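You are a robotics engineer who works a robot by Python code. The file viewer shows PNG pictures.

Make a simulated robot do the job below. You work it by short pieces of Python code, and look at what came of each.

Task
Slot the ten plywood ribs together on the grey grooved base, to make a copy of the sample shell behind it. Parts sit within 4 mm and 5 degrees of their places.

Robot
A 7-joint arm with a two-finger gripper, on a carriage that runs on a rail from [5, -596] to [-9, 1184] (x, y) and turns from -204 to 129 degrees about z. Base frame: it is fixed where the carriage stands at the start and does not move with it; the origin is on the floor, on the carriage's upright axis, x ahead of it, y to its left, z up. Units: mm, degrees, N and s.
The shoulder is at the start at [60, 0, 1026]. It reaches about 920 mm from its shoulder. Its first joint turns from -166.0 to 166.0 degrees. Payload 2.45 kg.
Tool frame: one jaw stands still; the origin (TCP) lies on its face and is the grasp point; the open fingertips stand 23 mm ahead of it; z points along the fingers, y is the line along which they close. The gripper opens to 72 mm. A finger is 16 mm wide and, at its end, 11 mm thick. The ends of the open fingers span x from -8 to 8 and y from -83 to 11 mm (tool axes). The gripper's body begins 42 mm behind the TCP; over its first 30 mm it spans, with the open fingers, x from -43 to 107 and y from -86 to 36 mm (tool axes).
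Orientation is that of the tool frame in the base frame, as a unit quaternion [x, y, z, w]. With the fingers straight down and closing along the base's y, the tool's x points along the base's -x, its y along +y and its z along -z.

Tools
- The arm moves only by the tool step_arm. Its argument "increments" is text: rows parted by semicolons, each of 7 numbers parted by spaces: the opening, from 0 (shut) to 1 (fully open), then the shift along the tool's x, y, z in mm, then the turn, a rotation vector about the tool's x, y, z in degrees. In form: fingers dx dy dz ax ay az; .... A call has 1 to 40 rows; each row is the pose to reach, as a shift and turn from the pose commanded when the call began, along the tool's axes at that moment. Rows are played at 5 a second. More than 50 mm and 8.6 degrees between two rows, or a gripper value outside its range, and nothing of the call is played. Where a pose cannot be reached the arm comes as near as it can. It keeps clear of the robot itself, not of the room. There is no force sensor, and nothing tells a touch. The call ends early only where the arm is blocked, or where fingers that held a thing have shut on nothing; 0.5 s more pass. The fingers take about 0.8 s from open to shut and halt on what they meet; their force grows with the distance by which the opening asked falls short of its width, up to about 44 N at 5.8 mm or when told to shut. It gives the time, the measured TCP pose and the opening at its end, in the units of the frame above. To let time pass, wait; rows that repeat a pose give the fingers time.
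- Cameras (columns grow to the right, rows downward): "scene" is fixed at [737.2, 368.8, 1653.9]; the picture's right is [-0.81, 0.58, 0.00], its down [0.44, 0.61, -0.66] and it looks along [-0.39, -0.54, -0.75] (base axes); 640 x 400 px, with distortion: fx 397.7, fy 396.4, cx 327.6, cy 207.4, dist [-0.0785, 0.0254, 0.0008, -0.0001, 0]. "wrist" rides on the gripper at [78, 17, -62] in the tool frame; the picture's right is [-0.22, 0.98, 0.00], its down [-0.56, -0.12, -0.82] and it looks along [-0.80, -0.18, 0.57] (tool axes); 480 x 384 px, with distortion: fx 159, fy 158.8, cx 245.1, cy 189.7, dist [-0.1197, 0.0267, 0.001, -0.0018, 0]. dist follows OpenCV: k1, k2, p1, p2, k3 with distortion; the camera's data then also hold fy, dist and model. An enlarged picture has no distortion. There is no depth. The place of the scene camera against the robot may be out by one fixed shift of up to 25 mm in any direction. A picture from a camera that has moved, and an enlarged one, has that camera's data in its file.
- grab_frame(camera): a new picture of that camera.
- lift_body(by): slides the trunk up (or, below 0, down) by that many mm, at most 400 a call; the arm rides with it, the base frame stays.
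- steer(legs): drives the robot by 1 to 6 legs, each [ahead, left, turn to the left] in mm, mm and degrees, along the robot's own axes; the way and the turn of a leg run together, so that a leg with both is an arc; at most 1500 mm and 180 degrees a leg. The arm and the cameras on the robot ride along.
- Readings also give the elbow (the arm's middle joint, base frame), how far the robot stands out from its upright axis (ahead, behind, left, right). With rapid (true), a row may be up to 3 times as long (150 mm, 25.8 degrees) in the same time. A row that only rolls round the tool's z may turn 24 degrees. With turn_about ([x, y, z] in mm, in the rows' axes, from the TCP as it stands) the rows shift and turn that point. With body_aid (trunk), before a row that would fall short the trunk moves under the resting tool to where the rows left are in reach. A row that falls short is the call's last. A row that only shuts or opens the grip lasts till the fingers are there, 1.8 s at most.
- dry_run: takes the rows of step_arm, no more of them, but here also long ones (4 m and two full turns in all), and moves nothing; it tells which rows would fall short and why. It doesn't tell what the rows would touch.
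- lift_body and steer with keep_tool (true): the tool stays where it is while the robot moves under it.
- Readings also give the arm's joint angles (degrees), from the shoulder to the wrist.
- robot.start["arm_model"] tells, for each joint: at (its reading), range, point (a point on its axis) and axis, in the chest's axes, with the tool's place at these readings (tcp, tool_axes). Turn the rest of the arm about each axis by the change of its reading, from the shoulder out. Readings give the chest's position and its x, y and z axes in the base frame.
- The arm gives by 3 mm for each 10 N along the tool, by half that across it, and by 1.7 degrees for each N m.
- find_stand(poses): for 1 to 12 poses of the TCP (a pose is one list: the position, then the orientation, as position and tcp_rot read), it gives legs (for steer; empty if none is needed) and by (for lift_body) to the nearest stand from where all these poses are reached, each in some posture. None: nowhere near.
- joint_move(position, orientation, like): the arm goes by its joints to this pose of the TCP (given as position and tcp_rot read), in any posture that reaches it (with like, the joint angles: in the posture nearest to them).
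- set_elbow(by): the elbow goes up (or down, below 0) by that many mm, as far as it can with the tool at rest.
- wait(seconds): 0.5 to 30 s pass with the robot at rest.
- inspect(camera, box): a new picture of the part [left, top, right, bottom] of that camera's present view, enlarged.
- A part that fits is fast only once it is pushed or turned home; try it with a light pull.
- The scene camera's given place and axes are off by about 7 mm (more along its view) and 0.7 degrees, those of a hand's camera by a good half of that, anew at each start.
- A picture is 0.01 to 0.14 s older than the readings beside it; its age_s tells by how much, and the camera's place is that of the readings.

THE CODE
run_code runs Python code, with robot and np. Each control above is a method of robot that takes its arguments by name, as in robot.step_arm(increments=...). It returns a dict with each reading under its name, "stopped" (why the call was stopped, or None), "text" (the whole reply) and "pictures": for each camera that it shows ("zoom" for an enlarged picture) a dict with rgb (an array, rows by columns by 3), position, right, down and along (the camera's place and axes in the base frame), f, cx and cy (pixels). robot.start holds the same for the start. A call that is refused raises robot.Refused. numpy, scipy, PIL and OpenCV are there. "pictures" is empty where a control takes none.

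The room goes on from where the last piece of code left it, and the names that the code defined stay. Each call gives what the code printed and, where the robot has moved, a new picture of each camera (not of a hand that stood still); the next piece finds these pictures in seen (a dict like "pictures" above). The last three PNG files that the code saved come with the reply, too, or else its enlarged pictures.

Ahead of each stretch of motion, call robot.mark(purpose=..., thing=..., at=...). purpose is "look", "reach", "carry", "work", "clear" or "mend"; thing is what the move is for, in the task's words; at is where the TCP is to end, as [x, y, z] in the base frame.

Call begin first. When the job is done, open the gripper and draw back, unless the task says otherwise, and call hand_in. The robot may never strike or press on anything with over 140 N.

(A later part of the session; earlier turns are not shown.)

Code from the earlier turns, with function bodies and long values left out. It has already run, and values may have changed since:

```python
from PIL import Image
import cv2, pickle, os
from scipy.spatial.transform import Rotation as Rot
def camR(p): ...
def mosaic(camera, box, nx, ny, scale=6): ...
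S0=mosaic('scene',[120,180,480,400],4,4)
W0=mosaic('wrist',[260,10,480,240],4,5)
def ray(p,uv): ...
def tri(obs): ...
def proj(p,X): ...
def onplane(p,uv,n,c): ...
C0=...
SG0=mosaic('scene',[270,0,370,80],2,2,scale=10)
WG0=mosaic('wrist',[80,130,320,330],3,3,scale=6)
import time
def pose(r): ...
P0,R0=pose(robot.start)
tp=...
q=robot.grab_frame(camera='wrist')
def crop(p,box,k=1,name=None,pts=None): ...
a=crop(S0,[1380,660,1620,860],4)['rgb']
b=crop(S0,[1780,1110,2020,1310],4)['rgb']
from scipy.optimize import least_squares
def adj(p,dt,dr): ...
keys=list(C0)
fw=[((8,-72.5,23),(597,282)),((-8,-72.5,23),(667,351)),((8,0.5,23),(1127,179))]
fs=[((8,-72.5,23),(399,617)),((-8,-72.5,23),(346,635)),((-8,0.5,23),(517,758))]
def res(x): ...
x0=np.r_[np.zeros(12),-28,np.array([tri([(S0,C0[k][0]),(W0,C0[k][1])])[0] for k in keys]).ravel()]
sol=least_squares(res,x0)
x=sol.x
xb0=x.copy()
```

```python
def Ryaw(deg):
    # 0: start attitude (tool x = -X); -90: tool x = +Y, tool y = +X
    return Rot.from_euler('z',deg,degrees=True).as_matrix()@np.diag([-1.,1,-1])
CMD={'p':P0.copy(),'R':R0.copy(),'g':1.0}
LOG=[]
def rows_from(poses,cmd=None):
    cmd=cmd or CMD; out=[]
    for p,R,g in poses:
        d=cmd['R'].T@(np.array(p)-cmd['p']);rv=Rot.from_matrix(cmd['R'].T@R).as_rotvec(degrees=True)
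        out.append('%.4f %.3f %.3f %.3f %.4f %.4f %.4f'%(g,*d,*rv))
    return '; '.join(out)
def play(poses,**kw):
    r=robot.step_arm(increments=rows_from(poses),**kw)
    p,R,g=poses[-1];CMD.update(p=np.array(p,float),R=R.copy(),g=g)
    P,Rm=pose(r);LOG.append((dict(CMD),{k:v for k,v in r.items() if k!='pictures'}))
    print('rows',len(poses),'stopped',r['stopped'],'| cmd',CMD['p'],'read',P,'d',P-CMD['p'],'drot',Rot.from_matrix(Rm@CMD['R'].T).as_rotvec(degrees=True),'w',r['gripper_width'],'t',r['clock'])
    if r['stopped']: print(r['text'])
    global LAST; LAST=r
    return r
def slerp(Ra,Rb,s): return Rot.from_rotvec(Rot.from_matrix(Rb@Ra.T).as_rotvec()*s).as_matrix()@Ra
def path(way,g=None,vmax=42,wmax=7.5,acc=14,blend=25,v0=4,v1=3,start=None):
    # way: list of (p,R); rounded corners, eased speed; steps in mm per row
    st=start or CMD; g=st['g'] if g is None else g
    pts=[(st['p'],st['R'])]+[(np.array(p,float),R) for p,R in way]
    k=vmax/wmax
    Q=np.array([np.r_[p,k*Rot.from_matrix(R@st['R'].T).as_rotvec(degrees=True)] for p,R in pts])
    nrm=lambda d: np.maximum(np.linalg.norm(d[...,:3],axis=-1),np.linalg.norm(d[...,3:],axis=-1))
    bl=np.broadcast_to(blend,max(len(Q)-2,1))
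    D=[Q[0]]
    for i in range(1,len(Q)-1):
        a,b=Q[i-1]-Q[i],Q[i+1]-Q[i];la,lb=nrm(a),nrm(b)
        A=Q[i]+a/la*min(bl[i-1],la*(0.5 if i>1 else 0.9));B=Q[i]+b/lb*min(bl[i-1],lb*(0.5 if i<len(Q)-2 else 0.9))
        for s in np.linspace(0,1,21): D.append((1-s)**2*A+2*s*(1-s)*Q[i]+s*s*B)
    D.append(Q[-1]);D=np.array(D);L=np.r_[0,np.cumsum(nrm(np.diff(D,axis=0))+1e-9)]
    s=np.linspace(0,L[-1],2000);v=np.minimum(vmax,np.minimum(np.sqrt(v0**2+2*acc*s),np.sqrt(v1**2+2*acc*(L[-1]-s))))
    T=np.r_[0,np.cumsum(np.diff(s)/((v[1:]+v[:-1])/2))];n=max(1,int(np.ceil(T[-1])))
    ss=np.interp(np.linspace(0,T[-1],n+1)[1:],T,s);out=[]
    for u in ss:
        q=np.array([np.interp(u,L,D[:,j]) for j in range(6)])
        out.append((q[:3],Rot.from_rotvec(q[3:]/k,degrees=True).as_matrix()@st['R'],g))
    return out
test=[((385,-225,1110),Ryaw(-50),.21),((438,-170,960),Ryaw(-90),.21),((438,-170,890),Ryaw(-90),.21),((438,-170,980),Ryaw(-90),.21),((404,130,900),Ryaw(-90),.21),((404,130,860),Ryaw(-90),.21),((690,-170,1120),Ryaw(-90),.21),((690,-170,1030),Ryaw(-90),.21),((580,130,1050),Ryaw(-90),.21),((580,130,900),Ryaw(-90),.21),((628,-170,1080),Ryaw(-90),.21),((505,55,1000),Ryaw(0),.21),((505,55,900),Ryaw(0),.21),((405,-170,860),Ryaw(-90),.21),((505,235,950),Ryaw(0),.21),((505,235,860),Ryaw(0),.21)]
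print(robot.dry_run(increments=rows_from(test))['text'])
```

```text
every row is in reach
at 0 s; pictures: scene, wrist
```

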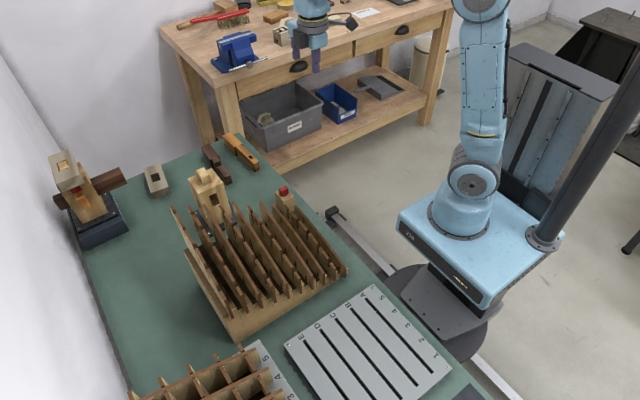

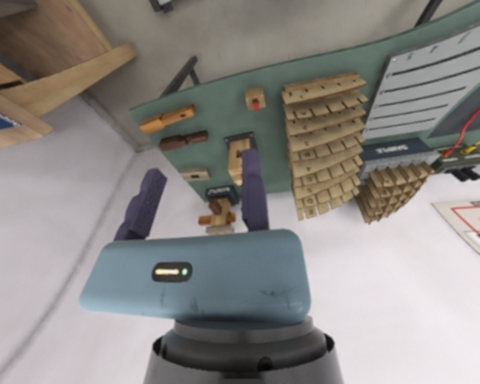

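```python
def mosaic(camera, box, scale=6, zoom=None):
    zoom=zoom or min(scale,6)
    Wc,Hc=(640,400) if camera=='scene' else (480,384)
    l,t,r_,b=box; l=max(l,0);t=max(t,0);r_=min(r_,Wc);b=min(b,Hc); ps=[]
    w=Wc/zoom;h=Hc/zoom
    nx=max(1,int(np.ceil((r_-l-w)/(w*0.85)))+1);ny=max(1,int(np.ceil((b-t-h)/(h*0.85)))+1)
    for y0 in (np.linspace(t,b-h,ny) if ny>1 else [np.clip((t+b-h)/2,0,Hc-h)]):
        for x0 in (np.linspace(l,r_-w,nx) if nx>1 else [np.clip((l+r_-w)/2,0,Wc-w)]):
            ps.append(robot.inspect(camera=camera,box=[float(x0),float(y0),float(min(x0+w,Wc)),float(min(y0+h,Hc))])['pictures']['zoom'])
    F=(397.7 if camera=='scene' else 159.0)*scale
    xs=[];ys=[]
    for p in ps:
        H,W=p['rgb'].shape[:2]
        xs+=[(0-p['cx'])/p['f'],(W-1-p['cx'])/p['f']]; ys+=[(0-p['cy'])/p['f'],(H-1-p['cy'])/p['f']]
    cx=-min(xs)*F; cy=-min(ys)*F; W=int((max(xs)-min(xs))*F); H=int((max(ys)-min(ys))*F)
    acc=np.zeros((H,W,3),np.float32); ww=np.zeros((H,W),np.float32)
    for p in ps:
        k=F/p['f']; h_,w_=p['rgb'].shape[:2]
        ox=cx-k*p['cx'];oy=cy-k*p['cy'];x0=max(0,int(ox));y0=max(0,int(oy));x1=min(W,int(ox+k*w_)+1);y1=min(H,int(oy+k*h_)+1)
        M=np.array([[k,0,ox-x0],[0,k,oy-y0]])
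        wy=np.minimum(np.arange(h_)+1,h_-np.arange(h_)); wx=np.minimum(np.arange(w_)+1,w_-np.arange(w_))
        m=np.outer((wy-2).clip(0,60),(wx-2).clip(0,60)).astype(np.float32)
        a=cv2.warpAffine(p['rgb'].astype(np.float32),M,(x1-x0,y1-y0),flags=cv2.INTER_CUBIC,borderMode=cv2.BORDER_REPLICATE); m=cv2.warpAffine(m,M,(x1-x0,y1-y0))
        acc[y0:y1,x0:x1]+=a*m[...,None]; ww[y0:y1,x0:x1]+=m
    img=(acc/np.maximum(ww,1e-6)[...,None]).clip(0,255).astype(np.uint8)
    out=dict(ps[0]); out.update(rgb=img,f=F,cx=cx,cy=cy,cam=camera,cmd=dict(CMD),read=pose(LAST),width=LAST['gripper_width'])
    return out
LAST=robot.start
for m in (S0,SG0): m.update(cam='scene',cmd=dict(CMD),read=pose(LAST))
for m in (W0,WG0): m.update(cam='wrist',cmd=dict(CMD),read=pose(LAST))
t=time.time()
W0f=mosaic('wrist',[120,0,480,250]);S0f=mosaic('scene',[40,125,490,400])
print(time.time()-t,W0f['rgb'].shape,S0f['rgb'].shape)
pickle.dump(dict(W0f=W0f,S0f=S0f,S0=S0,W0=W0,SG0=SG0,WG0=WG0),open('v0.pkl','wb'))
def show(p,name,maxw=1500):
    im=p['rgb'] if isinstance(p,dict) else p;k=min(1,maxw/max(im.shape[:2]))
    if k<1: im=cv2.resize(im,None,fx=k,fy=k,interpolation=cv2.INTER_AREA)
    Image.fromarray(im).save(name);return k
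print(show(W0f,'a.png',1200))
```

```text
53.52297353744507 (1767, 2510, 3) (1735, 2829, 3)
0.47808764940239046
at 0 s; pictures: a.png
```

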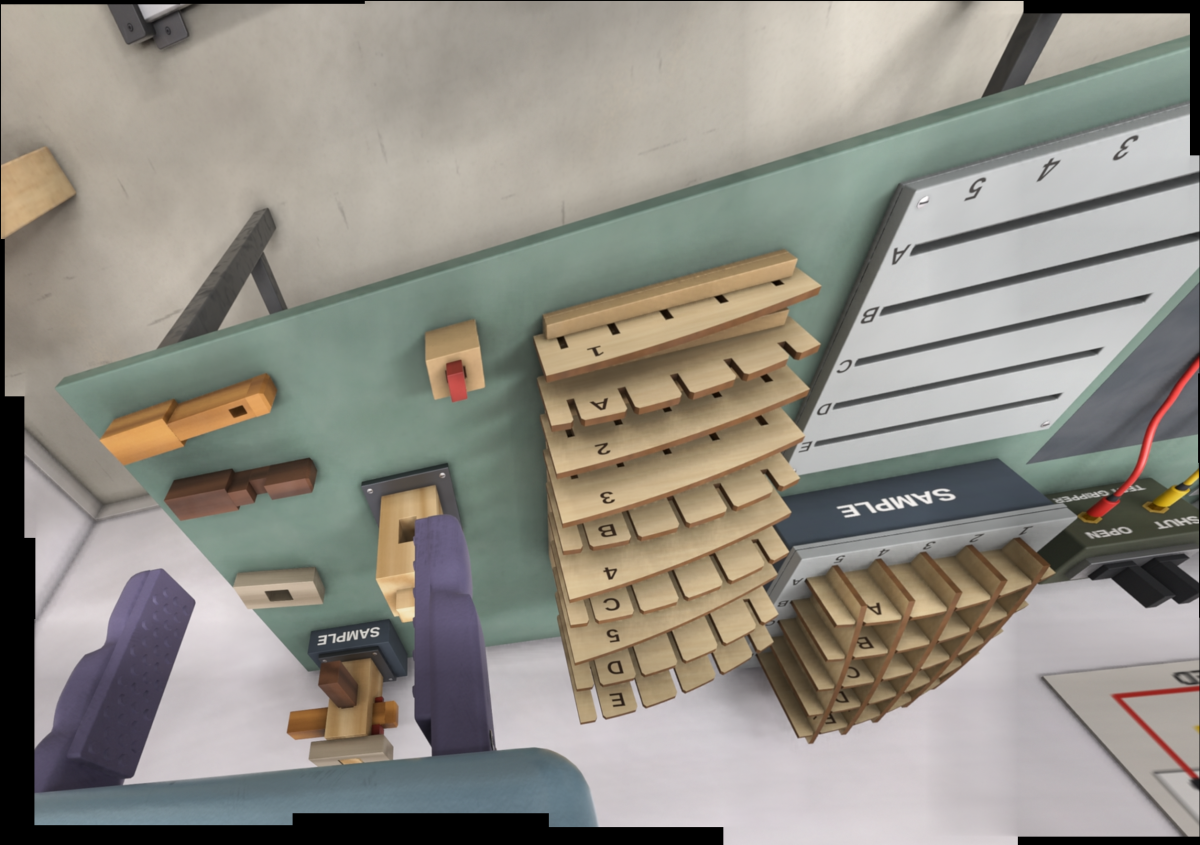

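```python
GO=15/72
robot.mark(purpose='reach',thing='rib A',at=[438,-172,895])
r=play(path([((385,-225,1060),Ryaw(-50))],g=GO))
print(r['text'])
W1=mosaic('wrist',[60,0,480,250]);SG1=mosaic('scene',[230,100,340,190])
P,R=pose(r);print(R.T@(W1['position']-P),Rot.from_matrix(R.T@camR(W1)).as_rotvec(degrees=True),Rot.from_matrix(R0.T@camR(W0)).as_rotvec(degrees=True))
print(show(W1,'a.png',2000),show(SG1,'b.png'))
```

```text
rows 10 stopped None | cmd [ 385. -225. 1060.] read [ 386.3 -225.  1061.6] d [1.3 0.  1.6] drot [ 0.06 -0.15 -0.16] w 14.6 t 2.5
clock: 2.5
position: [386.3, -225.0, 1061.6]
tcp_rot: [0.424, 0.906, 0.001, 0.001]
gripper_width: 14.6
joint angles: [36.4, 11.5, 2.1, 117.3, -16.5, 59.7, 0.1]
elbow: [155.8, -69.7, 1416.9]
joints allow a turn about the tool's z of: [180.0, -180.0]
trunk travel left (down, up): [-509.0, 81.0]
robot x, y, heading: [4.6, -1.8, -0.0]
stands out: [450.0, 228.0, 1394.0, 807.0]
chest position: [0.3, -0.3, 1026.8]
chest axes: [[1.0, 0.0, -0.0002], [0.0, 1.0, 0.0], [0.0002, 0.0, 1.0]]
[ 79.99  17.08 -63.53] [-39.1  -48.83  93.53] [-39.32 -48.82  93.75]
0.6894174422612892 1
at 2 s; pictures: scene, wrist, a.png, b.png
```

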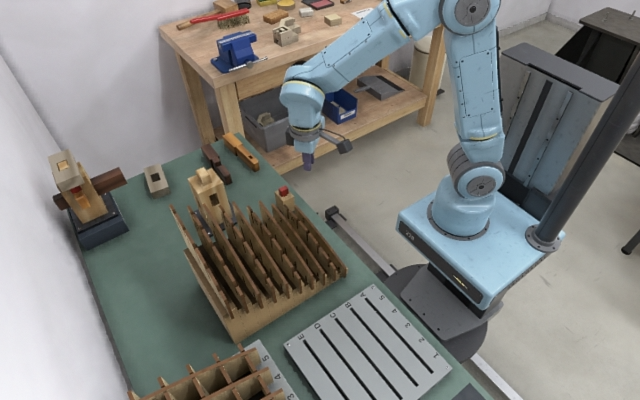

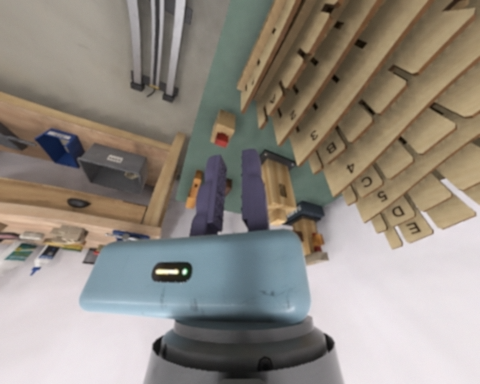

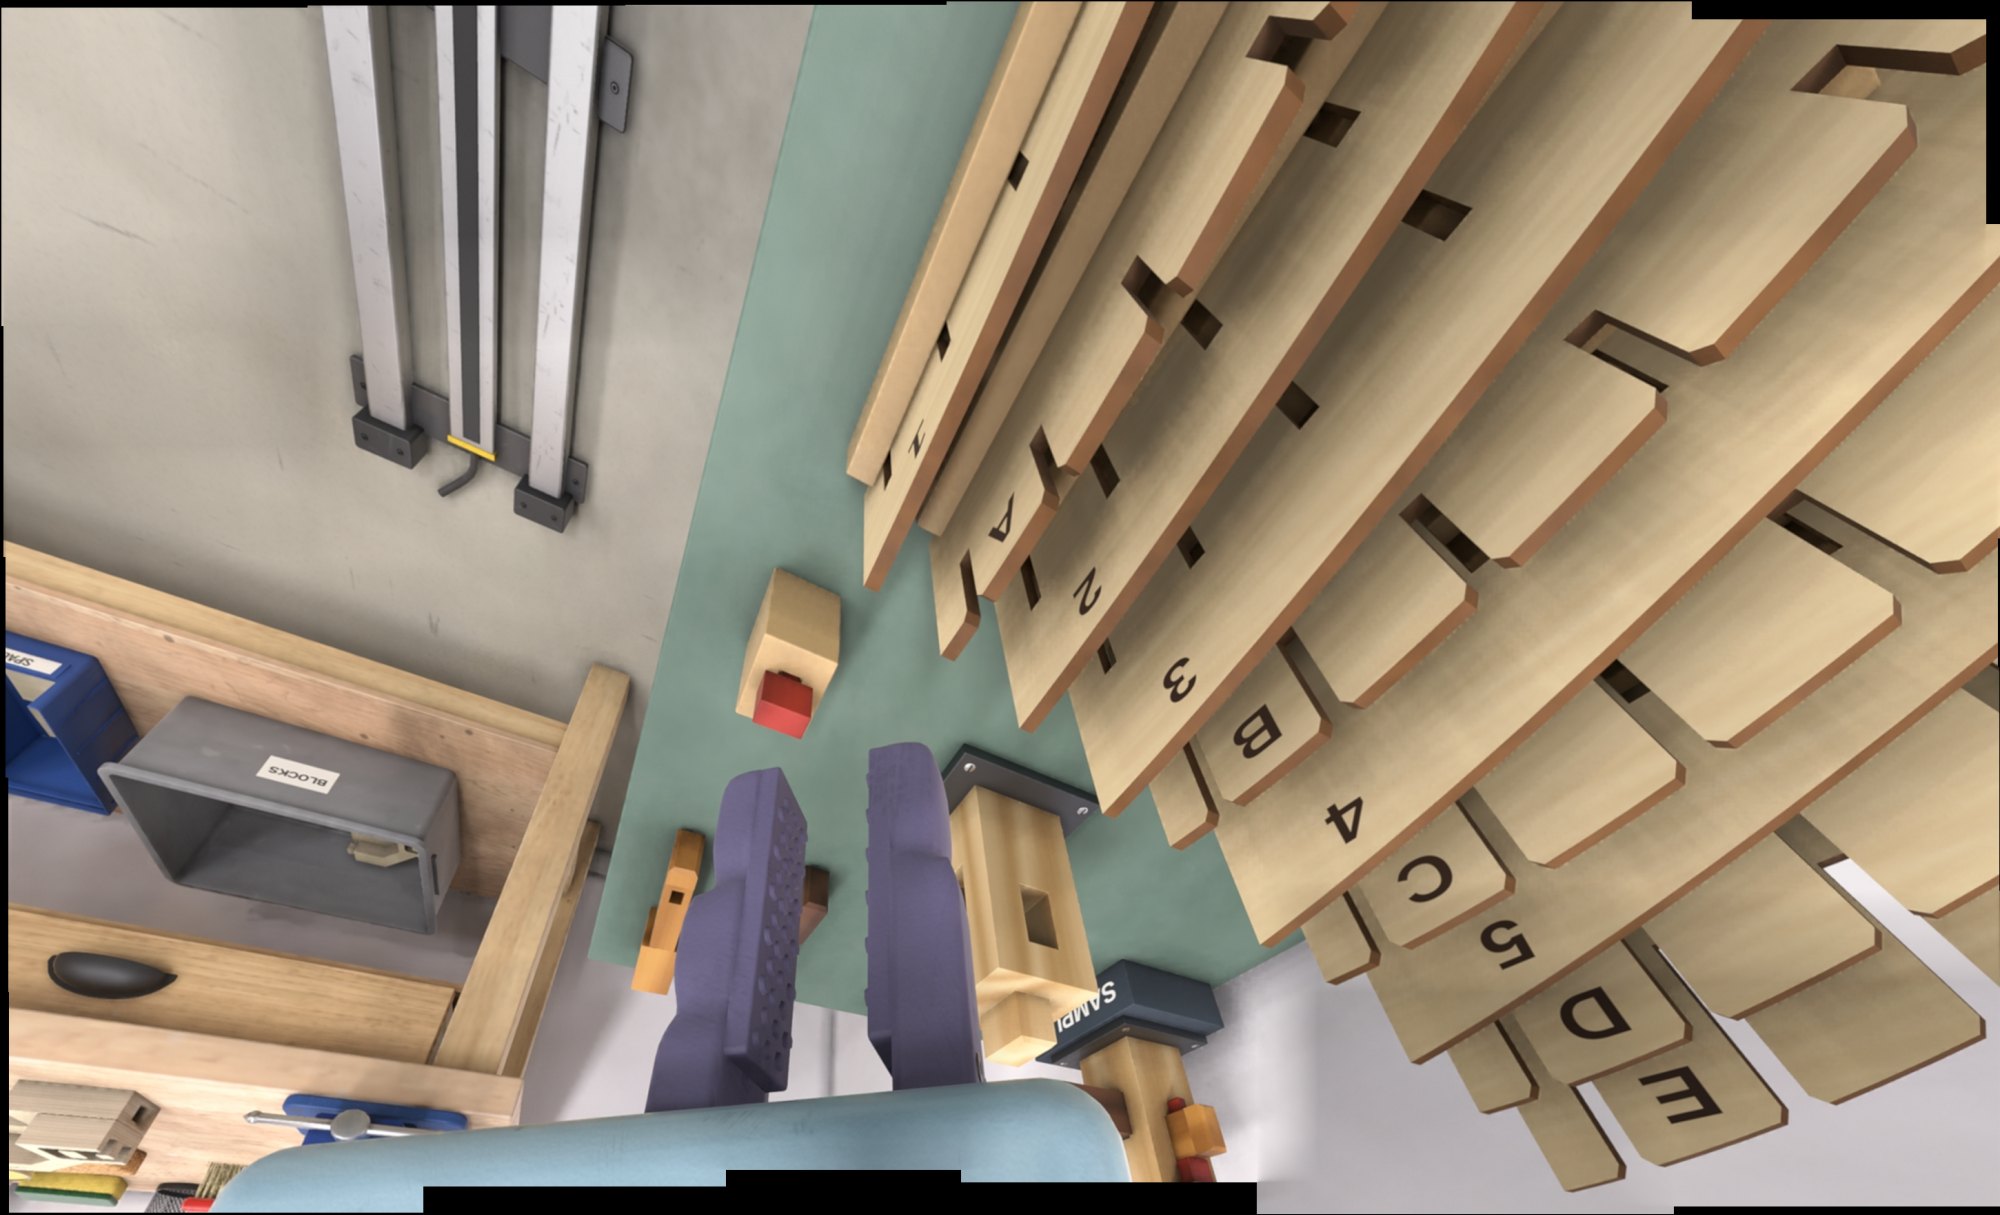

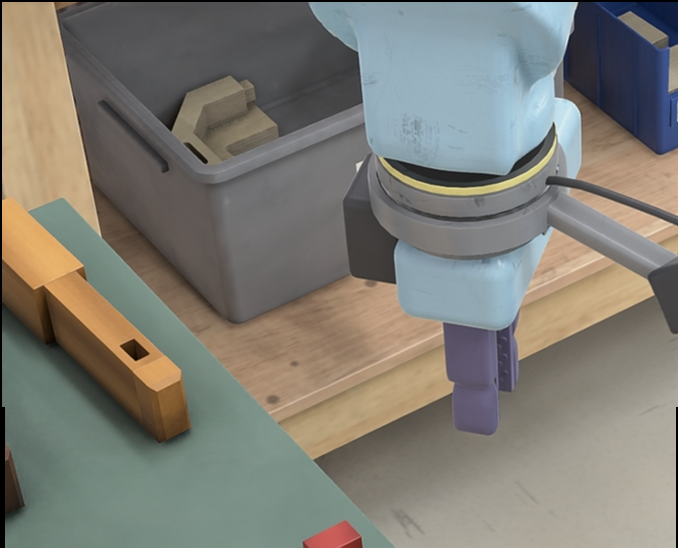

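```python
Rn=np.diag([-1.,1,-1])
HR=Rn.T@camR(W0); Ht=np.array([78,17.3,-62.4])
def toolpose(w):
    R=camR(w)@HR.T; return np.array(w['position'])-R@Ht,R
Pt0,Rt0=toolpose(W0);print(Pt0)
# re-base the tracked command on the noise-free start pose
dR=Rt0@R0.T
CMD['p']=Pt0+dR@(CMD['p']-P0);CMD['R']=dR@CMD['R']
Pt1,Rt1=toolpose(W1);print(CMD['p'],Pt1,Rot.from_matrix(Rt1@CMD['R'].T).as_rotvec(degrees=True))
print(seen['wrist']['position'],r['pictures']['wrist']['position'] if r['pictures'] else None,W1['position'])
def wcam(w,he):
    P,R=toolpose(w);return adj(w,R@he[:3],R@he[3:6])
k1=0.6894174422612892;k0=0.47808764940239046
OBS={k:[('S0',a),('W0',b)] for k,(a,b) in C0.items()}
for k,uv in {'1-':(870,588),'A-':(948,657),'2-':(1026,729),'3-':(1110,814),'B-':(1179,847),'4-':(1268,945),'C-':(1333,981),'5-':(1419,1061),'D-':(1486,1111),'E-':(1570,1189)}.items(): OBS[k].append(('W1',np.array(uv)/k1))
OBS['js1']=[('W1',np.array((969,767))/k1),('WG0',(1183,87))]
OBS['js2']=[('W1',np.array((1082,811))/k1),('S0',(572,330))]
OBS['ss1']=[('W1',np.array((1126,1029))/k1),('WG0',(1042,460))]
OBS['ss2']=[('W1',np.array((1194,1046))/k1),('WG0',(1074,513))]
OBS['rs1']=[('W1',np.array((365,438))/k1),('S0',(1300,198))]
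del OBS['rs1']
OBS['rs1']=[('W1',np.array((524,505))/k1),('S0',(1338,178))]
OBS['rs2']=[('W1',np.array((554,517))/k1),('S0',(1300,198))]
OBS['rk']=[('W1',np.array((866,486))/k1),('W0',(199,641))]
OBS['tc']=[('W1',np.array((589,959))/k1),('W0f',np.array((57,386))/k0)]
keys=list(OBS)
def cams(x): return dict(S0=adj(S0,x[:3],x[3:6]),SG0=adj(SG0,x[:3],x[3:6]),SG1=adj(SG1,x[:3],x[3:6]),W0=wcam(W0,x[6:12]),W0f=wcam(W0f,x[6:12]),WG0=wcam(WG0,x[6:12]),W1=wcam(W1,x[6:12]))
def res(x):
    c=cams(x);X=x[13:].reshape(-1,3);out=[]
    for k,Xk in zip(keys,X):
        for v,uv in OBS[k]: out+=list((proj(c[v],Xk)[0]-uv)/2)
    for t,uv in fw: out+=list((proj(c['WG0'],Pt0+Rt0@np.array(t))[0]-uv)/8)
    for t,uv in [((8,-72.5,x[12]),(424,676)),((-8,-72.5,x[12]),(537,718)),((8,.5,x[12]),(1126,598))]: out+=list((proj(c['WG0'],Pt0+Rt0@np.array(t))[0]-uv)/10)
    for t,uv in fs: out+=list((proj(c['SG0'],Pt0+Rt0@np.array(t))[0]-uv)/4)
    out+=list(x[:3]/20)+list(x[3:6]/0.6)+list(x[6:9]/3)+list(x[9:12]/0.35)
    z=X[:7,2];out+=list((z-z.mean())/0.5)
    return np.array(out)
c=cams(xb0)
x0=np.r_[xb0[:13],np.array([tri([(c[v],uv) for v,uv in OBS[k]])[0] for k in keys]).ravel()]
sol=least_squares(res,x0,loss='soft_l1');x=sol.x;xb1=x.copy()
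print(x[:13],np.sqrt(np.mean(sol.fun**2)));print(sol.fun[-70:])
PT={k:X for k,X in zip(keys,x[13:].reshape(-1,3))}
for k,X in PT.items():print(k,X)
```

```text
[ 277.3 -348.7 1217.9]
[ 386.51 -224.2  1062.02] [ 384.84 -223.67 1062.78] [-0.08  0.14 -0.01]
[ 348.  -152.7 1125.1] None [ 348.  -152.7 1125.1]
[  0.83   7.33   0.88  -1.49   0.14   0.74   3.22   0.89  -3.31  -0.35   0.55   0.18 -30.48] 5.728436312071044
[ -0.87   0.15   0.18  -0.    -0.3   -0.22   2.54   0.59   1.23   0.09   0.11  -0.06  -0.18   0.04   0.04  -0.03  -0.07  -0.2   -1.13 -58.55  -0.44  -0.18
  -1.39 -54.5   -0.52   0.46   0.63   0.3   -2.17  -0.89  -1.4   -0.07   1.09  -0.52  -0.47   0.11   0.32   0.55   0.06  -0.92  -0.56  -0.43   0.32   0.43
  -0.21   0.7   -0.19  -0.1    0.03  -1.18  -0.02   0.04   0.37   0.04  -2.49   0.23   1.24   1.07   0.3   -1.1   -1.01   1.56   0.53   0.68   0.25  -0.09
  -0.14  -0.26  -0.18  -0.26]
sA5 [368.5   20.26 818.96]
gA0 [401.16  32.03 818.75]
gB0 [445.2   32.51 818.57]
gC0 [489.25  33.34 818.55]
gD0 [533.15  33.96 818.49]
gE0 [577.01  35.01 818.53]
gC1 [485.64 254.41 818.49]
1- [ 404.09 -267.9   882.1 ]
1+ [400.46 -48.9  849.13]
A- [ 436.69 -267.08  905.61]
A+ [432.18 -48.45 875.62]
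2- [ 468.77 -266.66  929.3 ]
2+ [464.68 -46.99 884.58]
3- [ 501.36 -266.26  959.46]
3+ [497.37 -46.38 904.46]
B- [ 533.52 -265.07  963.53]
B+ [527.85 -47.35 923.91]
4- [ 565.72 -264.95  998.04]
4+ [560.58 -45.35 932.02]
C- [ 597.52 -264.33 1005.79]
C+ [592.38 -45.24 954.34]
5- [ 629.78 -263.38 1031.88]
5+ [625.85 -44.24 955.24]
D- [ 662.08 -263.42 1045.71]
D+ [656.98 -43.54 984.46]
E- [ 693.99 -262.92 1070.6 ]
E+ [689.43 -42.72 998.31]
js1 [ 530.69 -380.78  805.63]
js2 [ 624.1  -381.02  806.38]
ss1 [ 822.57 -557.43  851.56]
ss2 [ 913.55 -556.43  851.25]
rs1 [ 198.23 -501.63  534.18]
rs2 [ 219.52 -504.59  526.37]
rk [ 396.93 -257.61  825.67]
tc [ 342.97 -753.21  795.06]
at 2 s; pictures: none, as the robot has not moved
```

```python
OBS['rs1']=[('W1',np.array((365,438))/k1),('S0',(1338,178))]
OBS['rs2']=[('W1',np.array((399,450))/k1),('S0',(1300,198))]
c=cams(xb1)
x0=np.r_[xb1[:13],np.array([tri([(c[v],uv) for v,uv in OBS[k]])[0] for k in keys]).ravel()]
sol=least_squares(res,x0,loss='soft_l1');x=sol.x;xb1=x.copy()
print(x[:13],np.sqrt(np.mean(sol.fun**2)))
PT={k:X for k,X in zip(keys,x[13:].reshape(-1,3))}
for k,X in PT.items():print(k,X,end='; ')
c=cams(xb1)
def rect(p,O,U,V,ur,vr,k):
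    uu,vv=np.meshgrid(np.arange(ur[0],ur[1],1/k),np.arange(vr[0],vr[1],1/k))
    X=np.array(O)+uu[...,None]*np.array(U)+vv[...,None]*np.array(V)
    uv=proj(p,X.reshape(-1,3)).reshape(*uu.shape,2).astype(np.float32)
    return cv2.remap(p['rgb'],uv[...,0],uv[...,1],cv2.INTER_CUBIC)
ims=[]
for n in '1A3B':
    a,b=PT[n+'-'],PT[n+'+'];U=(b-a)*[1,1,0];U/=np.linalg.norm(U);N=np.array([U[1],-U[0],0]);O=(a+b)/2;O[2]=a[2]
    ims.append(np.hstack([rect(c['W0f'],O-3*N,U,[0,0,-1],(-120,120),(-5,105),3.5),rect(c['S0'],O+3*N,U,[0,0,-1],(-120,120),(-5,105),3.5)]))
show(np.vstack(ims),'a.png',2000)
print()
for n,uv in zip('1A23B4C5DE',[(1399,599),(1336,620),(1271,647),(1204,672),(1133,696),(1059,727),(980,754),(899,787),(811,818),(719,852)]):
    print(n,onplane(c['S0'],uv,[0,1,0],PT[n+'+'][1]),PT[n+'+'])
```

```text
[  4.48  -2.07   5.75  -0.9    0.34   0.5    4.28   1.1   -3.65  -0.55   0.28   0.14 -30.7 ] 0.46120131205461534
sA5 [368.68  21.2  823.13]; gA0 [401.3   32.94 822.94]; gB0 [445.22  33.5  822.81]; gC0 [489.16  34.35 822.83]; gD0 [532.96  34.97 822.81]; gE0 [576.73  35.98 822.88]; gC1 [485.59 254.95 822.93]; 1- [ 404.33 -266.15  884.9 ]; 1+ [400.5  -47.84 852.64]; A- [ 436.62 -265.36  908.35]; A+ [432.08 -47.49 879.2 ]; 2- [ 468.49 -264.98  931.94]; 2+ [464.52 -46.06 888.28]; 3- [ 500.97 -264.73  961.86]; 3+ [497.15 -45.52 908.27]; B- [ 533.03 -263.56  965.99]; B+ [527.57 -46.55 927.82]; 4- [ 565.21 -263.59 1000.35]; 4+ [560.34 -44.61 936.08]; C- [ 596.94 -262.97 1008.21]; C+ [592.14 -44.6  958.56]; 5- [ 629.15 -262.07 1034.28]; 5+ [625.7  -43.49 960.12]; D- [ 661.37 -262.11 1048.25]; D+ [656.68 -43.04 989.02]; E- [ 693.2  -261.61 1073.24]; E+ [ 689.08  -42.27 1003.12]; js1 [ 530.75 -378.55  809.42]; js2 [ 622.22 -376.77  810.25]; ss1 [ 820.89 -554.1   856.57]; ss2 [ 911.19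 -552.94  856.85]; rs1 [ -92.49 -760.64  110.49]; rs2 [ -50.23 -753.16  117.99]; rk [ 397.67 -256.05  829.16]; tc [ 344.2  -749.81  796.7 ]; 
1 [399.52 -47.84 806.46] [400.5  -47.84 852.64]
A [432.26 -47.49 821.29] [432.08 -47.49 879.2 ]
2 [465.22 -46.06 834.09] [464.52 -46.06 888.28]
3 [497.01 -45.52 846.97] [497.15 -45.52 908.27]
B [528.18 -46.55 858.67] [527.57 -46.55 927.82]
4 [560.94 -44.61 871.98] [560.34 -44.61 936.08]
C [592.9  -44.6  885.71] [592.14 -44.6  958.56]
5 [624.81 -43.49 897.78] [625.7  -43.49 960.12]
D [657.04 -43.04 911.88] [656.68 -43.04 989.02]
E [689.11 -42.27 925.47] [ 689.08  -42.27 1003.12]
at 2 s; pictures: a.png
```

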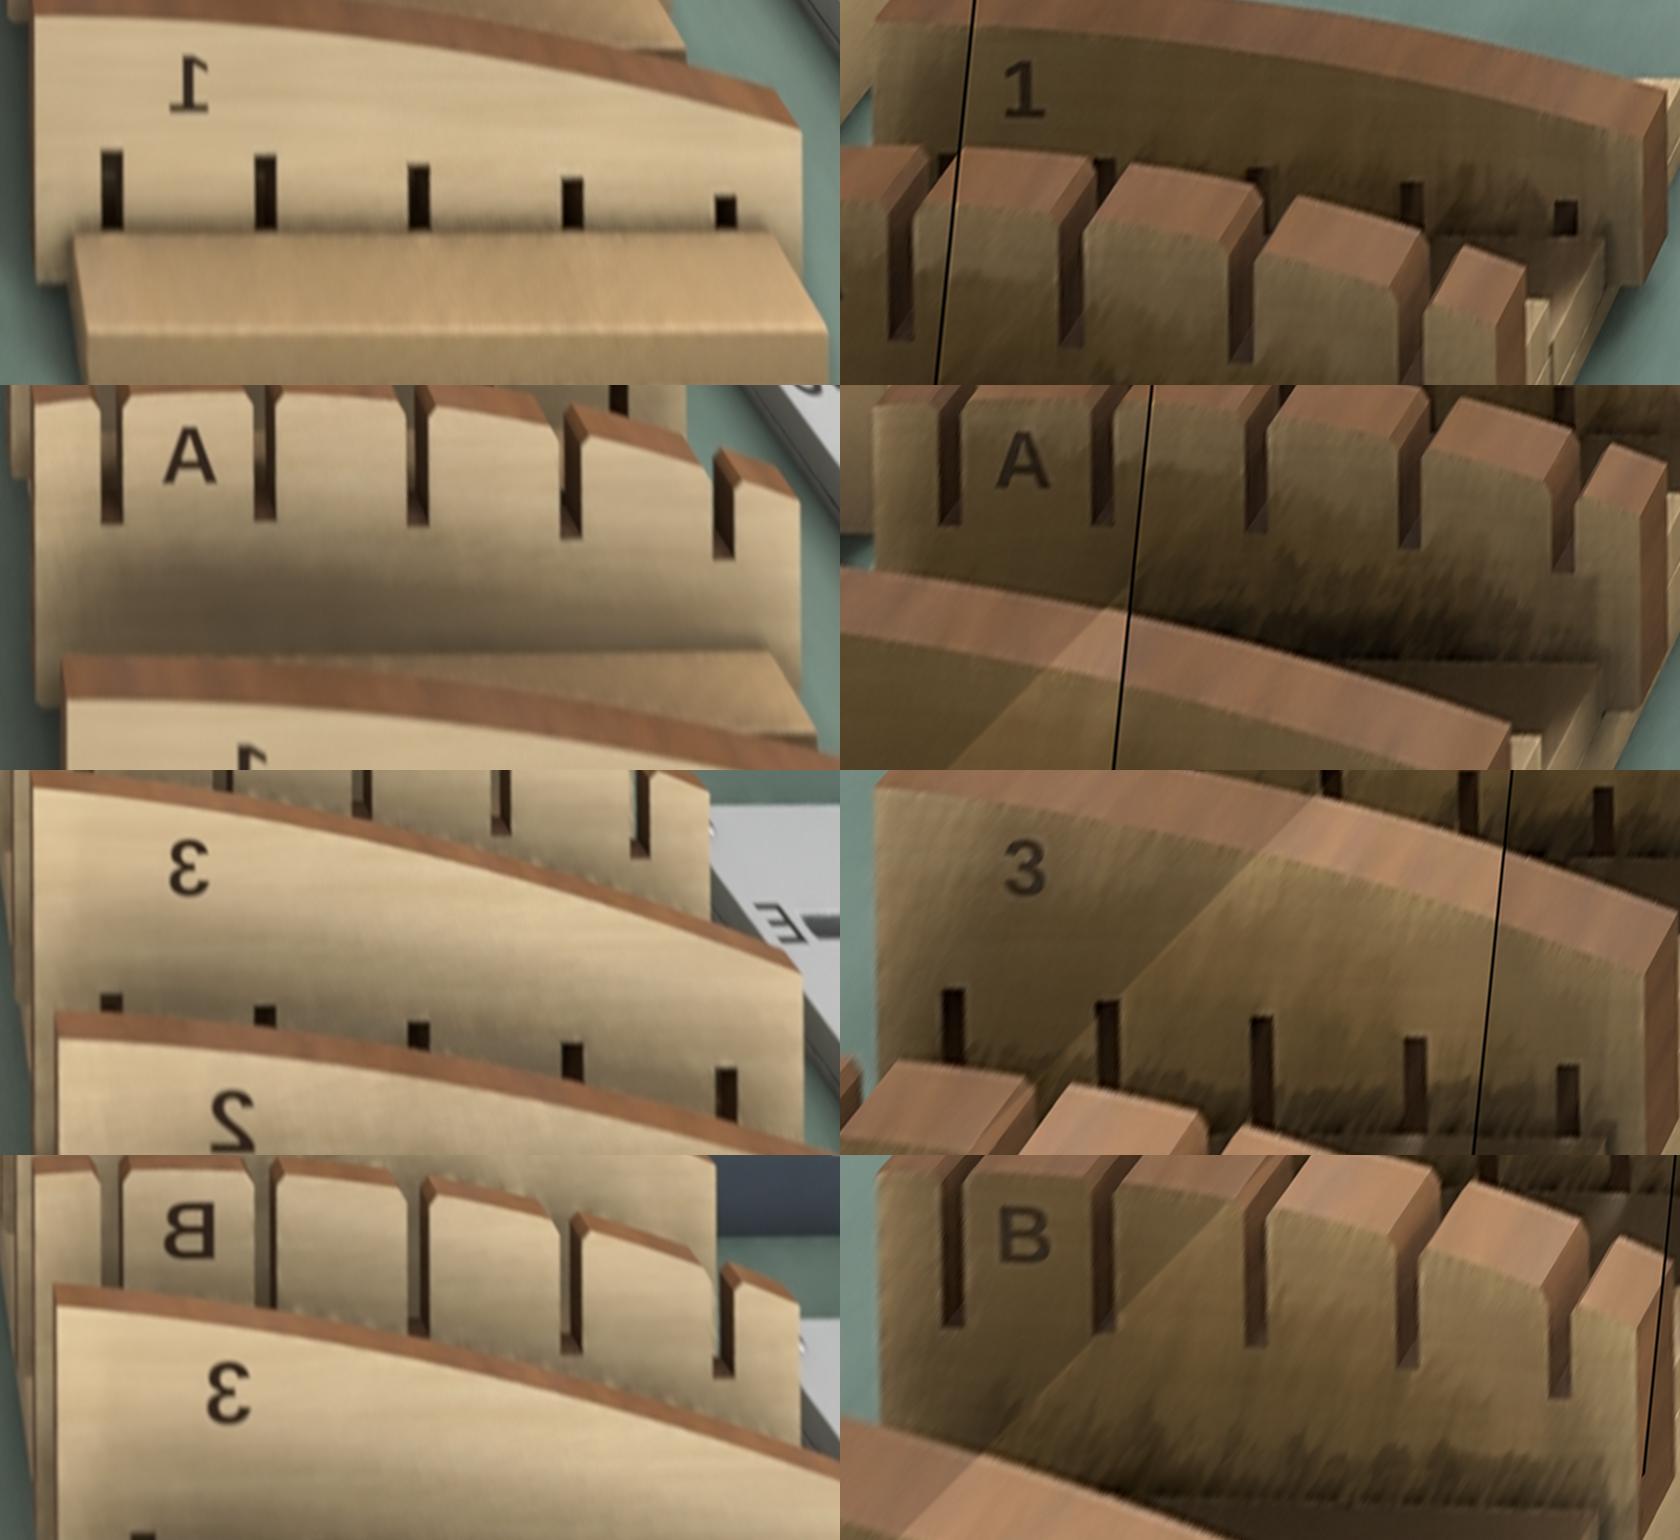

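```python
from scipy.ndimage import map_coordinates
NAMES='1A23B4C5DE'
def rv(v): return Rot.from_rotvec(np.radians(v)).as_matrix()
# ---- parameter store
PAR={};PRI={}
def setp(k,v,sig,mean=None):
    PAR[k]=np.array(v,float);PRI[k]=(np.array(v if mean is None else mean,float),np.broadcast_to(np.array(sig,float),PAR[k].shape).copy())
setp('G',[220,44,6,6.8,2.5,3,4.5,0.5,2.5,3],[2,.5,.5,.5,1,1,3,3,1,1])  # L pitch T sw cw ch offLetter offNumber cw2 ch2
setp('scene',xb1[:6],[20,20,20,.6,.6,.6],np.zeros(6));setp('he',xb1[6:12],[3,3,3,.35,.35,.35],np.zeros(6))
sag={'1':8.5,'2':9,'3':9,'4':9,'5':9,'A':14,'B':14,'C':14,'D':14,'E':14}
for i,n in enumerate(NAMES):
    a,b=PT[n+'-'],PT[n+'+'];zb=808+13*i;m=(a+b)/2
    setp('rack'+n,[m[0],m[1],zb,0,0,1.1],[5,5,3,.3,2,1])
    setp('h'+n,[m[2]-zb+sag[n],(b[2]-a[2])/2,-sag[n],0,0],[5,5,5,2,1])
def hprof(n,u,Q=None):
    c=(Q or PAR)['h'+n];s=np.asarray(u)/110;return c[0]+c[1]*s+c[2]*s*s+c[3]*(s**3-s)+c[4]*(s**4-s*s)
def poly(n,Q=None):
    Q=Q or PAR;L,p,T,sw,cw,ch,oL,oN,cw2,ch2=Q['G'];us=np.arange(-2,3)*p
    if n.isalpha():
        U=[L/2];D=[0];K=[0];prev=L/2
        for u in us[::-1]:
            e=u+sw/2+cw
            U+=[prev+(e-prev)/3,prev+(e-prev)*2/3,e,u+sw/2,u+sw/2,u-sw/2,u-sw/2,u-sw/2-cw];D+=[0,0,0,ch,0,0,ch,0];K+=[0,0,0,0,1,-1,0,0];prev=u-sw/2-cw
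        U+=[-L/2];D+=[0];K+=[0];U=np.array(U);K=np.array(K)
        Z=np.where(K==0,hprof(n,U,Q)-np.array(D),hprof(n,U-K*sw/2,Q)/2+oL)
        return np.r_[[[-L/2,0],[L/2,0]],np.c_[U,Z]]
    V=[(-L/2,0)];hs=hprof(n,us,Q)/2+oN
    for u,h in zip(us,hs): V+=[(u-sw/2-cw2,0),(u-sw/2,ch2),(u-sw/2,h),(u+sw/2,h),(u+sw/2,ch2),(u+sw/2+cw2,0)]
    V+=[(L/2,0)];U=np.linspace(L/2,-L/2,16)
    return np.r_[np.array(V),np.c_[U,hprof(n,U,Q)]]
def verts(n,Q=None):
    Q=Q or PAR;V=poly(n,Q);T=Q['G'][2];o=np.ones(len(V))
    return np.r_[np.c_[-T/2*o,V],np.c_[T/2*o,V]]
def samples(n,step=2.5):
    V=poly(n);N=len(V);I=[];J=[];Tt=[]
    for i in range(N):
        j=(i+1)%N;l=np.linalg.norm(V[j]-V[i]);m=max(1,int(round((l-2)/step)))
        for t in ((np.arange(m)+.5)/m*(l-2)+1)/l:
            I+=[i,i+N];J+=[j,j+N];Tt+=[t,t]
        a=V[i]-V[i-1];b=V[j]-V[i]
        if a@b/np.linalg.norm(a)/np.linalg.norm(b)<0.6:
            for t in(.3,.5,.7): I+=[i];J+=[i+N];Tt+=[t]
    return np.array(I),np.array(J),np.array(Tt)
def sdmap(n):
    k=8;m=np.zeros((170*k,240*k),np.uint8);V=poly(n)
    cv2.fillPoly(m,[np.round((V+[120,10])*k*16).astype(np.int32)],1,shift=4)
    return (cv2.distanceTransform(m,cv2.DIST_L2,3)-cv2.distanceTransform(1-m,cv2.DIST_L2,3))/k
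def slab(o,X,lo,hi):
    d=X-o;d=np.where(np.abs(d)<1e-9,1e-9,d);t0=(lo-o)/d;t1=(hi-o)/d
    return np.maximum(np.minimum(t0,t1).max(1),0),np.minimum(np.maximum(t0,t1).min(1),1)
def hit_box(O,X,P,R,lo,hi):
    a,b=slab((O-P)@R,(X-P)@R,np.array(lo,float),np.array(hi,float));return b>a
SD={}
def hit_rib(O,X,n,P,R,eps):
    T=PAR['G'][2];o=(O-P)@R;x=(X-P)@R
    a,b=slab(o,x,np.array([-T/2+eps,-113,-3]),np.array([T/2-eps,113,155]));ok=b>a;out=np.zeros(len(X),bool)
    if ok.any():
        s=1-np.linspace(0,1,60)**2;t=a[ok,None]+(b-a)[ok,None]*s;q=o+t[...,None]*(x[ok]-o)[:,None]
        v=map_coordinates(SD[n],[(q[...,2]+10)*8,(q[...,1]+120)*8],order=1,mode='nearest');out[ok]=(v>eps).any(1)
    return out
VIEWS={}
def addview(name,m,state):
    # state: rib -> parameter key of its pose ('hand..' keys are in the tool frame)
    m['state']=dict(state);m['name']=name;VIEWS[name]=m
def addstop(key,w,read,cmd):
    P,R=toolpose(w);Pm=(P+read[0])/2;Rm=slerp(R,read[1],.5)
    STOP[key]=dict(P=Pm,R=Rm,cam=(P,R),read=read,cmd=dict(cmd),joints=LAST['joint angles'],chest=LAST['chest position'])
    setp('st'+key,np.zeros(6),[.7,.7,.7,.09,.09,.09])
STOP={}
def tool(key,Q=None):
    q=(Q or PAR)['st'+key];s=STOP[key];return s['P']+q[:3],rv(q[3:])@s['R']
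def campose(m,Q=None):
    Q=Q or PAR
    if m['cam']=='scene': return np.array(m['position'])+Q['scene'][:3],rv(Q['scene'][3:])@camR(m)
    P,R=tool(m['stop'],Q);return P+R@(Ht+Q['he'][:3]),R@rv(Q['he'][3:])@HR
def cam(m):
    O,R=campose(m);o=dict(m);o.update(position=O,right=R[:,0],down=R[:,1],along=R[:,2]);return o
RH=Ryaw(-90).T   # rib axes in the tool frame
RZ90=rv([0,0,90])
def ribpose(key,stop=None,Q=None):
    q=(Q or PAR)[key]
    if key.startswith('hand'):
        P,R=tool(stop,Q);return P+R@RH@q[:3],R@RH@rv(q[3:])
    if key.startswith('set') and key[3].isdigit(): return q[:3],rv(q[3:])@RZ90
    return q[:3],rv(q[3:])
def pj(m,O,R,X):
    q=(X-O)@R;return np.c_[q[:,0]/q[:,2]*m['f']+m['cx'],q[:,1]/q[:,2]*m['f']+m['cy']]
RACK=dict(P=np.array([402.4,-157,808.]),R=rv([0,0,1.1]))
def boxes(m):
    B=[]
    for i in range(10):
        x=32*i;z=13*i
        B+=[(RACK['P'],RACK['R'],(x-16,-102,-15),(x+16,102,z-0.5)),(RACK['P'],RACK['R'],(x-17,-102,-15),(x+17,102,z+15.5))]
    if 'base' in PAR:
        q=PAR['base'];B.append((q[:3],rv(q[3:]),(-130,-132,-30),(130,132,1.0)))
    if m.get('stop'):
        P,R=tool(m['stop']);w=m['width']
        B+=[(P,R,(-10,-1.2,-45),(10,17,25)),(P,R,(-10,-w-17,-45),(10,-w+1.2,25)),(P,R,(-22,-88,-80),(22,38,-40))]
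        if m['cam']=='scene': B+=[(P,R,(-45,-45,-230),(45,45,-70)),(P,R,(-45,-25,-80),(0,25,-40)),(P,R,(30,0,-100),(110,36,-45))]
    return B
def visible(m,X,own=None):
    O,Rc=campose(m);vis=((X-O)@Rc)[:,2]>15
    for P,R,lo,hi in boxes(m): vis&=~hit_box(O,X,P,R,lo,hi)
    for n,key in m['state'].items():
        if not vis.any(): break
        P,R=ribpose(key,m.get('stop'));idx=np.where(vis)[0]
        vis[idx]&=~hit_rib(O,X[idx],n,P,R,0.13 if n==own else -0.6)
    return vis
def scan(m,uv,nrm,rad,minstr=2.0):
    if 'fl' not in m: m['fl']=cv2.GaussianBlur(m['rgb'],(0,0),0.7)
    s=np.arange(-rad-2,rad+2.01,.5);tg=np.c_[-nrm[:,1],nrm[:,0]];acc=0;mn=255
    for o in(-2,-1,0,1,2):
        q=(uv[:,None]+s[None,:,None]*nrm[:,None]+o*tg[:,None]).astype(np.float32)
        a=cv2.remap(m['fl'],q[...,0],q[...,1],cv2.INTER_LINEAR).astype(np.float32);acc=acc+a/5
        mn=np.minimum(mn,cv2.remap(m['rgb'],q[...,0],q[...,1],cv2.INTER_NEAREST).max(2).min(1))
    g=np.linalg.norm(acc[:,4:]-acc[:,:-4],axis=2)/2;ss=s[2:-2]
    g=(g[:,:-2]+2*g[:,1:-1]+g[:,2:])/4;ss=ss[1:-1]
    pk=np.zeros_like(g,bool);pk[:,1:-1]=(g[:,1:-1]>=g[:,:-2])&(g[:,1:-1]>g[:,2:])
    sc=np.where(pk,np.sqrt(g)*np.exp(-.5*(ss/(rad*.8))**2),0);k=sc.argmax(1).clip(1,len(ss)-2);i=np.arange(len(uv))
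    a,b,c=g[i,k-1],g[i,k],g[i,k+1];d=ss[k]+.5*np.clip(.5*(a-c)/np.minimum(a-2*b+c,-1e-6),-1,1)
    return d,(sc.max(1)>0)&(b>minstr)&(mn>0),b
def measure(m,rad,only=None):
    O,Rc=campose(m);H,W=m['rgb'].shape[:2];m.setdefault('meas',{})
    for n,key in m['state'].items():
        if only and n not in only: continue
        m['meas'].pop(n,None)
        P,R=ribpose(key,m.get('stop'));V=verts(n)@R.T+P;I,J,t=samples(n);X=V[I]+(V[J]-V[I])*t[:,None]
        uv=pj(m,O,Rc,X);ok=(uv[:,0]>8)&(uv[:,0]<W-8)&(uv[:,1]>8)&(uv[:,1]<H-8)
        if ok.any(): ok[ok]=visible(m,X[ok],n)
        if ok.sum()<3: continue
        I,J,t,X,uv=I[ok],J[ok],t[ok],X[ok],uv[ok];e=V[J]-V[I];e/=np.linalg.norm(e,axis=1)[:,None]
        tg=pj(m,O,Rc,X+e*.1)-uv;ln=np.linalg.norm(tg,axis=1);tg/=ln[:,None];nr=np.c_[tg[:,1],-tg[:,0]]
        # drop samples with a parallel model edge very close by
        dd=uv[None]-uv[:,None];dn=np.abs((dd*nr[:,None]).sum(2));dt=np.abs((dd*tg[:,None]).sum(2))
        amb=((dn<3.5)&(dt<np.maximum(3,ln*14)[:,None])&(np.linalg.norm(X[None]-X[:,None],axis=2)>5)).any(1)
        d,ok,st=scan(m,uv,nr,rad);ok&=~amb&(ln*10*np.linalg.norm(V[J]-V[I],axis=1)>6)
        if ok.sum(): m['meas'][n]=(I[ok],J[ok],t[ok],(uv+d[:,None]*nr)[ok],nr[ok])
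def rib_res(m,n,Q,cache):
    I,J,t,uv,nr=m['meas'][n]
    if ('v',n) not in cache: cache['v',n]=verts(n,Q)
    if ('c',m['name']) not in cache: cache['c',m['name']]=campose(m,Q)
    P,R=ribpose(m['state'][n],m.get('stop'),Q);V=cache['v',n]@R.T+P
    return ((pj(m,*cache['c',m['name']],V[I]+(V[J]-V[I])*t[:,None])-uv)*nr).sum(1)
def camdeps(m): return ['scene'] if m['cam']=='scene' else ['he','st'+m['stop']]
EXTRA={}
def terms(views,extra=True):
    T=[]
    for v in views:
        m=VIEWS[v]
        for n in m.get('meas',{}):
            key=m['state'][n];deps=set(['G','h'+n,key]+camdeps(m)+(['st'+m['stop']] if key.startswith('hand') else []))
            T.append((v+':'+n,deps,(lambda Q,c,m=m,n=n:rib_res(m,n,Q,c)),2.0,0.7))
        if 'bmeas' in m: T.append((v+':base',set(['base','BG']+camdeps(m)),(lambda Q,c,m=m:base_res(m,Q)),2.0,0.7))
    if extra: T+=[(k,)+v for k,v in EXTRA.items()]
    return T
def solve(views,free,iters=5,cs=1,verbose=False):
    free=list(dict.fromkeys(free));off={};N=0
    for k in free: off[k]=N;N+=len(PAR[k])
    T=[t for t in terms(views) if t[1]&set(free)]
    for it in range(iters):
        A=np.zeros((N,N));b=np.zeros(N);c={};r0=[t[2](PAR,c) for t in T];Js=[{} for t in T]
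        for k in free:
            for j in range(len(PAR[k])):
                Q=dict(PAR);Q[k]=PAR[k].copy();Q[k][j]+=1e-4
                c2={kk:vv for kk,vv in c.items() if not((kk[0]=='v' and k in('G','h'+kk[1])) or (kk[0]=='c' and k in camdeps(VIEWS[kk[1]])))}
                for i,t in enumerate(T):
                    if k in t[1]: Js[i][off[k]+j]=(t[2](Q,c2)-r0[i])/1e-4
            mu,sg=PRI[k];ix=np.arange(len(mu))+off[k];A[ix,ix]+=1/sg**2;b[ix]+=(PAR[k]-mu)/sg**2
        for t,r,Jd in zip(T,r0,Js):
            w=1/t[3]**2*(1/(1+(r/(t[4]*cs))**2) if t[4] else np.ones(len(r)));ix=np.array(list(Jd));Jm=np.array(list(Jd.values())).T
            A[np.ix_(ix,ix)]+=Jm.T@(Jm*w[:,None]);b[ix]+=Jm.T@(w*r)
        d=-np.linalg.solve(A,b)
        for k in free: PAR[k]=PAR[k]+d[off[k]:off[k]+len(PAR[k])]
    sd=np.sqrt(np.diag(np.linalg.inv(A)))
    if verbose:
        for v in views:
            rr=[r for t,r in zip(T,r0) if t[0].startswith(v+':')]
            if rr: rr=np.concatenate(rr);print(v,len(rr),'med %.2f'%np.median(np.abs(rr)),end=' | ')
        print()
    return {k:sd[off[k]:off[k]+len(PAR[k])] for k in free}
def refresh():
    for n in NAMES: SD[n]=sdmap(n)
def overlay(m,box=None,k=1,only=None):
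    H,W=m['rgb'].shape[:2];c=crop(m,box or (0,0,W,H),k);im=c['rgb'].copy();O,Rc=campose(m)
    for n,key in m['state'].items():
        if only and n not in only: continue
        P,R=ribpose(key,m.get('stop'));V=verts(n)@R.T+P;I,J,t=samples(n,1.5);X=V[I]+(V[J]-V[I])*t[:,None];X=X[visible(m,X,n)]
        for u in pj(c,O,Rc,X):
            if abs(u).max()<1e4: cv2.circle(im,(int(round(u[0]*8)),int(round(u[1]*8))),8,(0,255,255),-1,cv2.LINE_AA,3)
    return im
STATE={n:'rack'+n for n in NAMES}
addstop('0',W0,(P0,R0),dict(p=Pt0,R=Rt0));addstop('1',W1,pose(LAST),CMD)
STOP['0']['P']=np.array([277.0,-349.1,1217.2]);STOP['0']['R']=Rn.copy();STOP['0']['joints']=robot.start['joint angles']
for nm,m,s in(('S0',S0f,'0'),('W0',W0f,'0'),('W1',W1,'1')): m['stop']=s;addview(nm,m,STATE)
for m in(WG0,SG0,W0,S0): m['stop']='0'
SG1['stop']='1'
def f_fing(Q,c):
    P,R=tool('0',Q);O,Rc=campose(WG0,Q);z=Q['padz'][0]
    L=fw+[((8,-72.5,z),(424,676)),((-8,-72.5,z),(537,718)),((8,.5,z),(1126,598))]
    a=(pj(WG0,O,Rc,np.array([t for t,_ in L])@R.T+P)-np.array([u for _,u in L])).ravel()/9
    O,Rc=campose(SG0,Q)
    b=(pj(SG0,O,Rc,np.array([t for t,_ in fs])@R.T+P)-np.array([u for _,u in fs])).ravel()/4
    return np.r_[a,b]
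setp('padz',[-30.5],5)
EXTRA['fing']=({'st0','he','scene','padz'},f_fing,1,0)
def f_rack(Q,c):
    A=np.array([Q['rack'+n] for n in NAMES]);z=A[:,2];i=np.arange(10)
    return np.r_[(z-np.polyval(np.polyfit(i,z,1),i))/.05,A[:,3]/.03]
EXTRA['rack']=(set('rack'+n for n in NAMES),f_rack,1,0)
ALL=['G','scene','he','padz','st0','st1']+['rack'+n for n in NAMES]+['h'+n for n in NAMES]
t=time.time()
for rad,cs,fr in((10,5,ALL[6:]),(7,3,ALL),(5,2,ALL),(3,1,ALL)):
    refresh()
    for v in VIEWS.values(): measure(v,rad*(1.5 if v['name']=='W1' else 1))
    sd=solve(list(VIEWS),fr,4,cs,True)
print(time.time()-t)
for k in ALL: print(k,PAR[k],'+-',sd[k])
show(overlay(W1,(1200,0,2900,1760)),'a.png',1800)
```

```text
S0 3460 med 0.38 | W0 2676 med 1.73 | W1 2220 med 1.19 | 
S0 3417 med 0.16 | W0 2666 med 0.24 | W1 2236 med 0.21 | 
S0 3342 med 0.13 | W0 2998 med 0.20 | W1 2273 med 0.19 | 
S0 3373 med 0.13 | W0 2602 med 0.19 | W1 2307 med 0.17 | 
4.553389310836792
G [219.91  43.95   6.     6.55   2.42   3.69   7.58  -0.1    2.5    3.  ] +- [0.56 0.11 0.03 0.03 0.04 0.17 0.2  0.22 1.   1.  ]
scene [ 2.32 -2.85  6.92 -0.87  0.13  0.52] +- [2.58 2.25 2.04 0.07 0.12 0.16]
he [ 5.07  1.44 -3.54 -0.39  0.05  0.12] +- [0.56 0.57 0.63 0.08 0.11 0.17]
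padz [-30.9] +- [0.74]
st0 [ 0.19  0.01 -0.    0.02  0.01  0.02] +- [0.58 0.58 0.58 0.08 0.07 0.06]
st1 [-0.33  0.2  -0.07  0.   -0.01 -0.02] +- [0.53 0.53 0.48 0.08 0.07 0.06]
rack1 [ 403.51 -158.07  808.3    -0.      0.18    0.99] +- [0.87 0.76 0.85 0.03 0.15 0.16]
rackA [ 435.54 -157.51  821.26   -0.      0.12    1.01] +- [0.88 0.77 0.81 0.03 0.15 0.16]
rack2 [ 467.56 -156.92  834.22   -0.      0.11    1.  ] +- [0.89 0.8  0.78 0.03 0.14 0.16]
rack3 [ 499.58 -156.34  847.18    0.      0.09    0.99] +- [0.91 0.84 0.77 0.03 0.14 0.17]
rackB [ 531.49 -155.77  860.14    0.      0.14    0.98] +- [0.95 0.88 0.76 0.03 0.15 0.17]
rack4 [ 563.51 -155.21  873.09    0.      0.11    0.99] +- [0.97 0.94 0.77 0.03 0.13 0.17]
rackC [ 595.39 -154.63  886.05    0.      0.15    0.98] +- [1.02 0.99 0.78 0.03 0.14 0.17]
rack5 [ 627.42 -154.02  899.01   -0.      0.1     0.96] +- [1.06 1.06 0.81 0.03 0.13 0.17]
rackD [ 659.34 -153.49  911.97   -0.      0.12    0.97] +- [1.11 1.12 0.84 0.03 0.13 0.16]
rackE [ 691.4  -152.88  924.93    0.      0.08    0.99] +- [1.16 1.19 0.89 0.03 0.13 0.16]
h1 [ 67.05 -16.65  -8.15   0.1   -0.12] +- [0.42 0.27 0.3  0.54 0.75]
hA [ 85.19 -14.5  -14.14   0.12   0.02] +- [0.4  0.24 0.25 0.44 0.67]
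h2 [ 83.64 -21.71  -8.14   0.04  -0.07] +- [0.37 0.23 0.24 0.39 0.61]
h3 [ 95.75 -26.94  -8.08   0.04  -0.1 ] +- [0.37 0.21 0.21 0.33 0.53]
hB [ 99.58 -19.75 -14.    -0.01   0.02] +- [0.37 0.19 0.19 0.3  0.49]
h4 [103.43 -32.11  -8.03   0.01   0.04] +- [0.38 0.19 0.19 0.29 0.47]
hC [111.61 -24.92 -13.95   0.     0.05] +- [0.41 0.21 0.21 0.3  0.49]
h5 [106.65 -37.34  -7.97   0.04  -0.07] +- [0.43 0.21 0.2  0.29 0.49]
hD [121.11 -30.12 -13.94   0.08  -0.09] +- [0.48 0.24 0.25 0.38 0.56]
hE [128.03 -35.32 -13.92   0.01  -0.09] +- [0.53 0.27 0.28 0.48 0.63]
at 2 s; pictures: a.png
```

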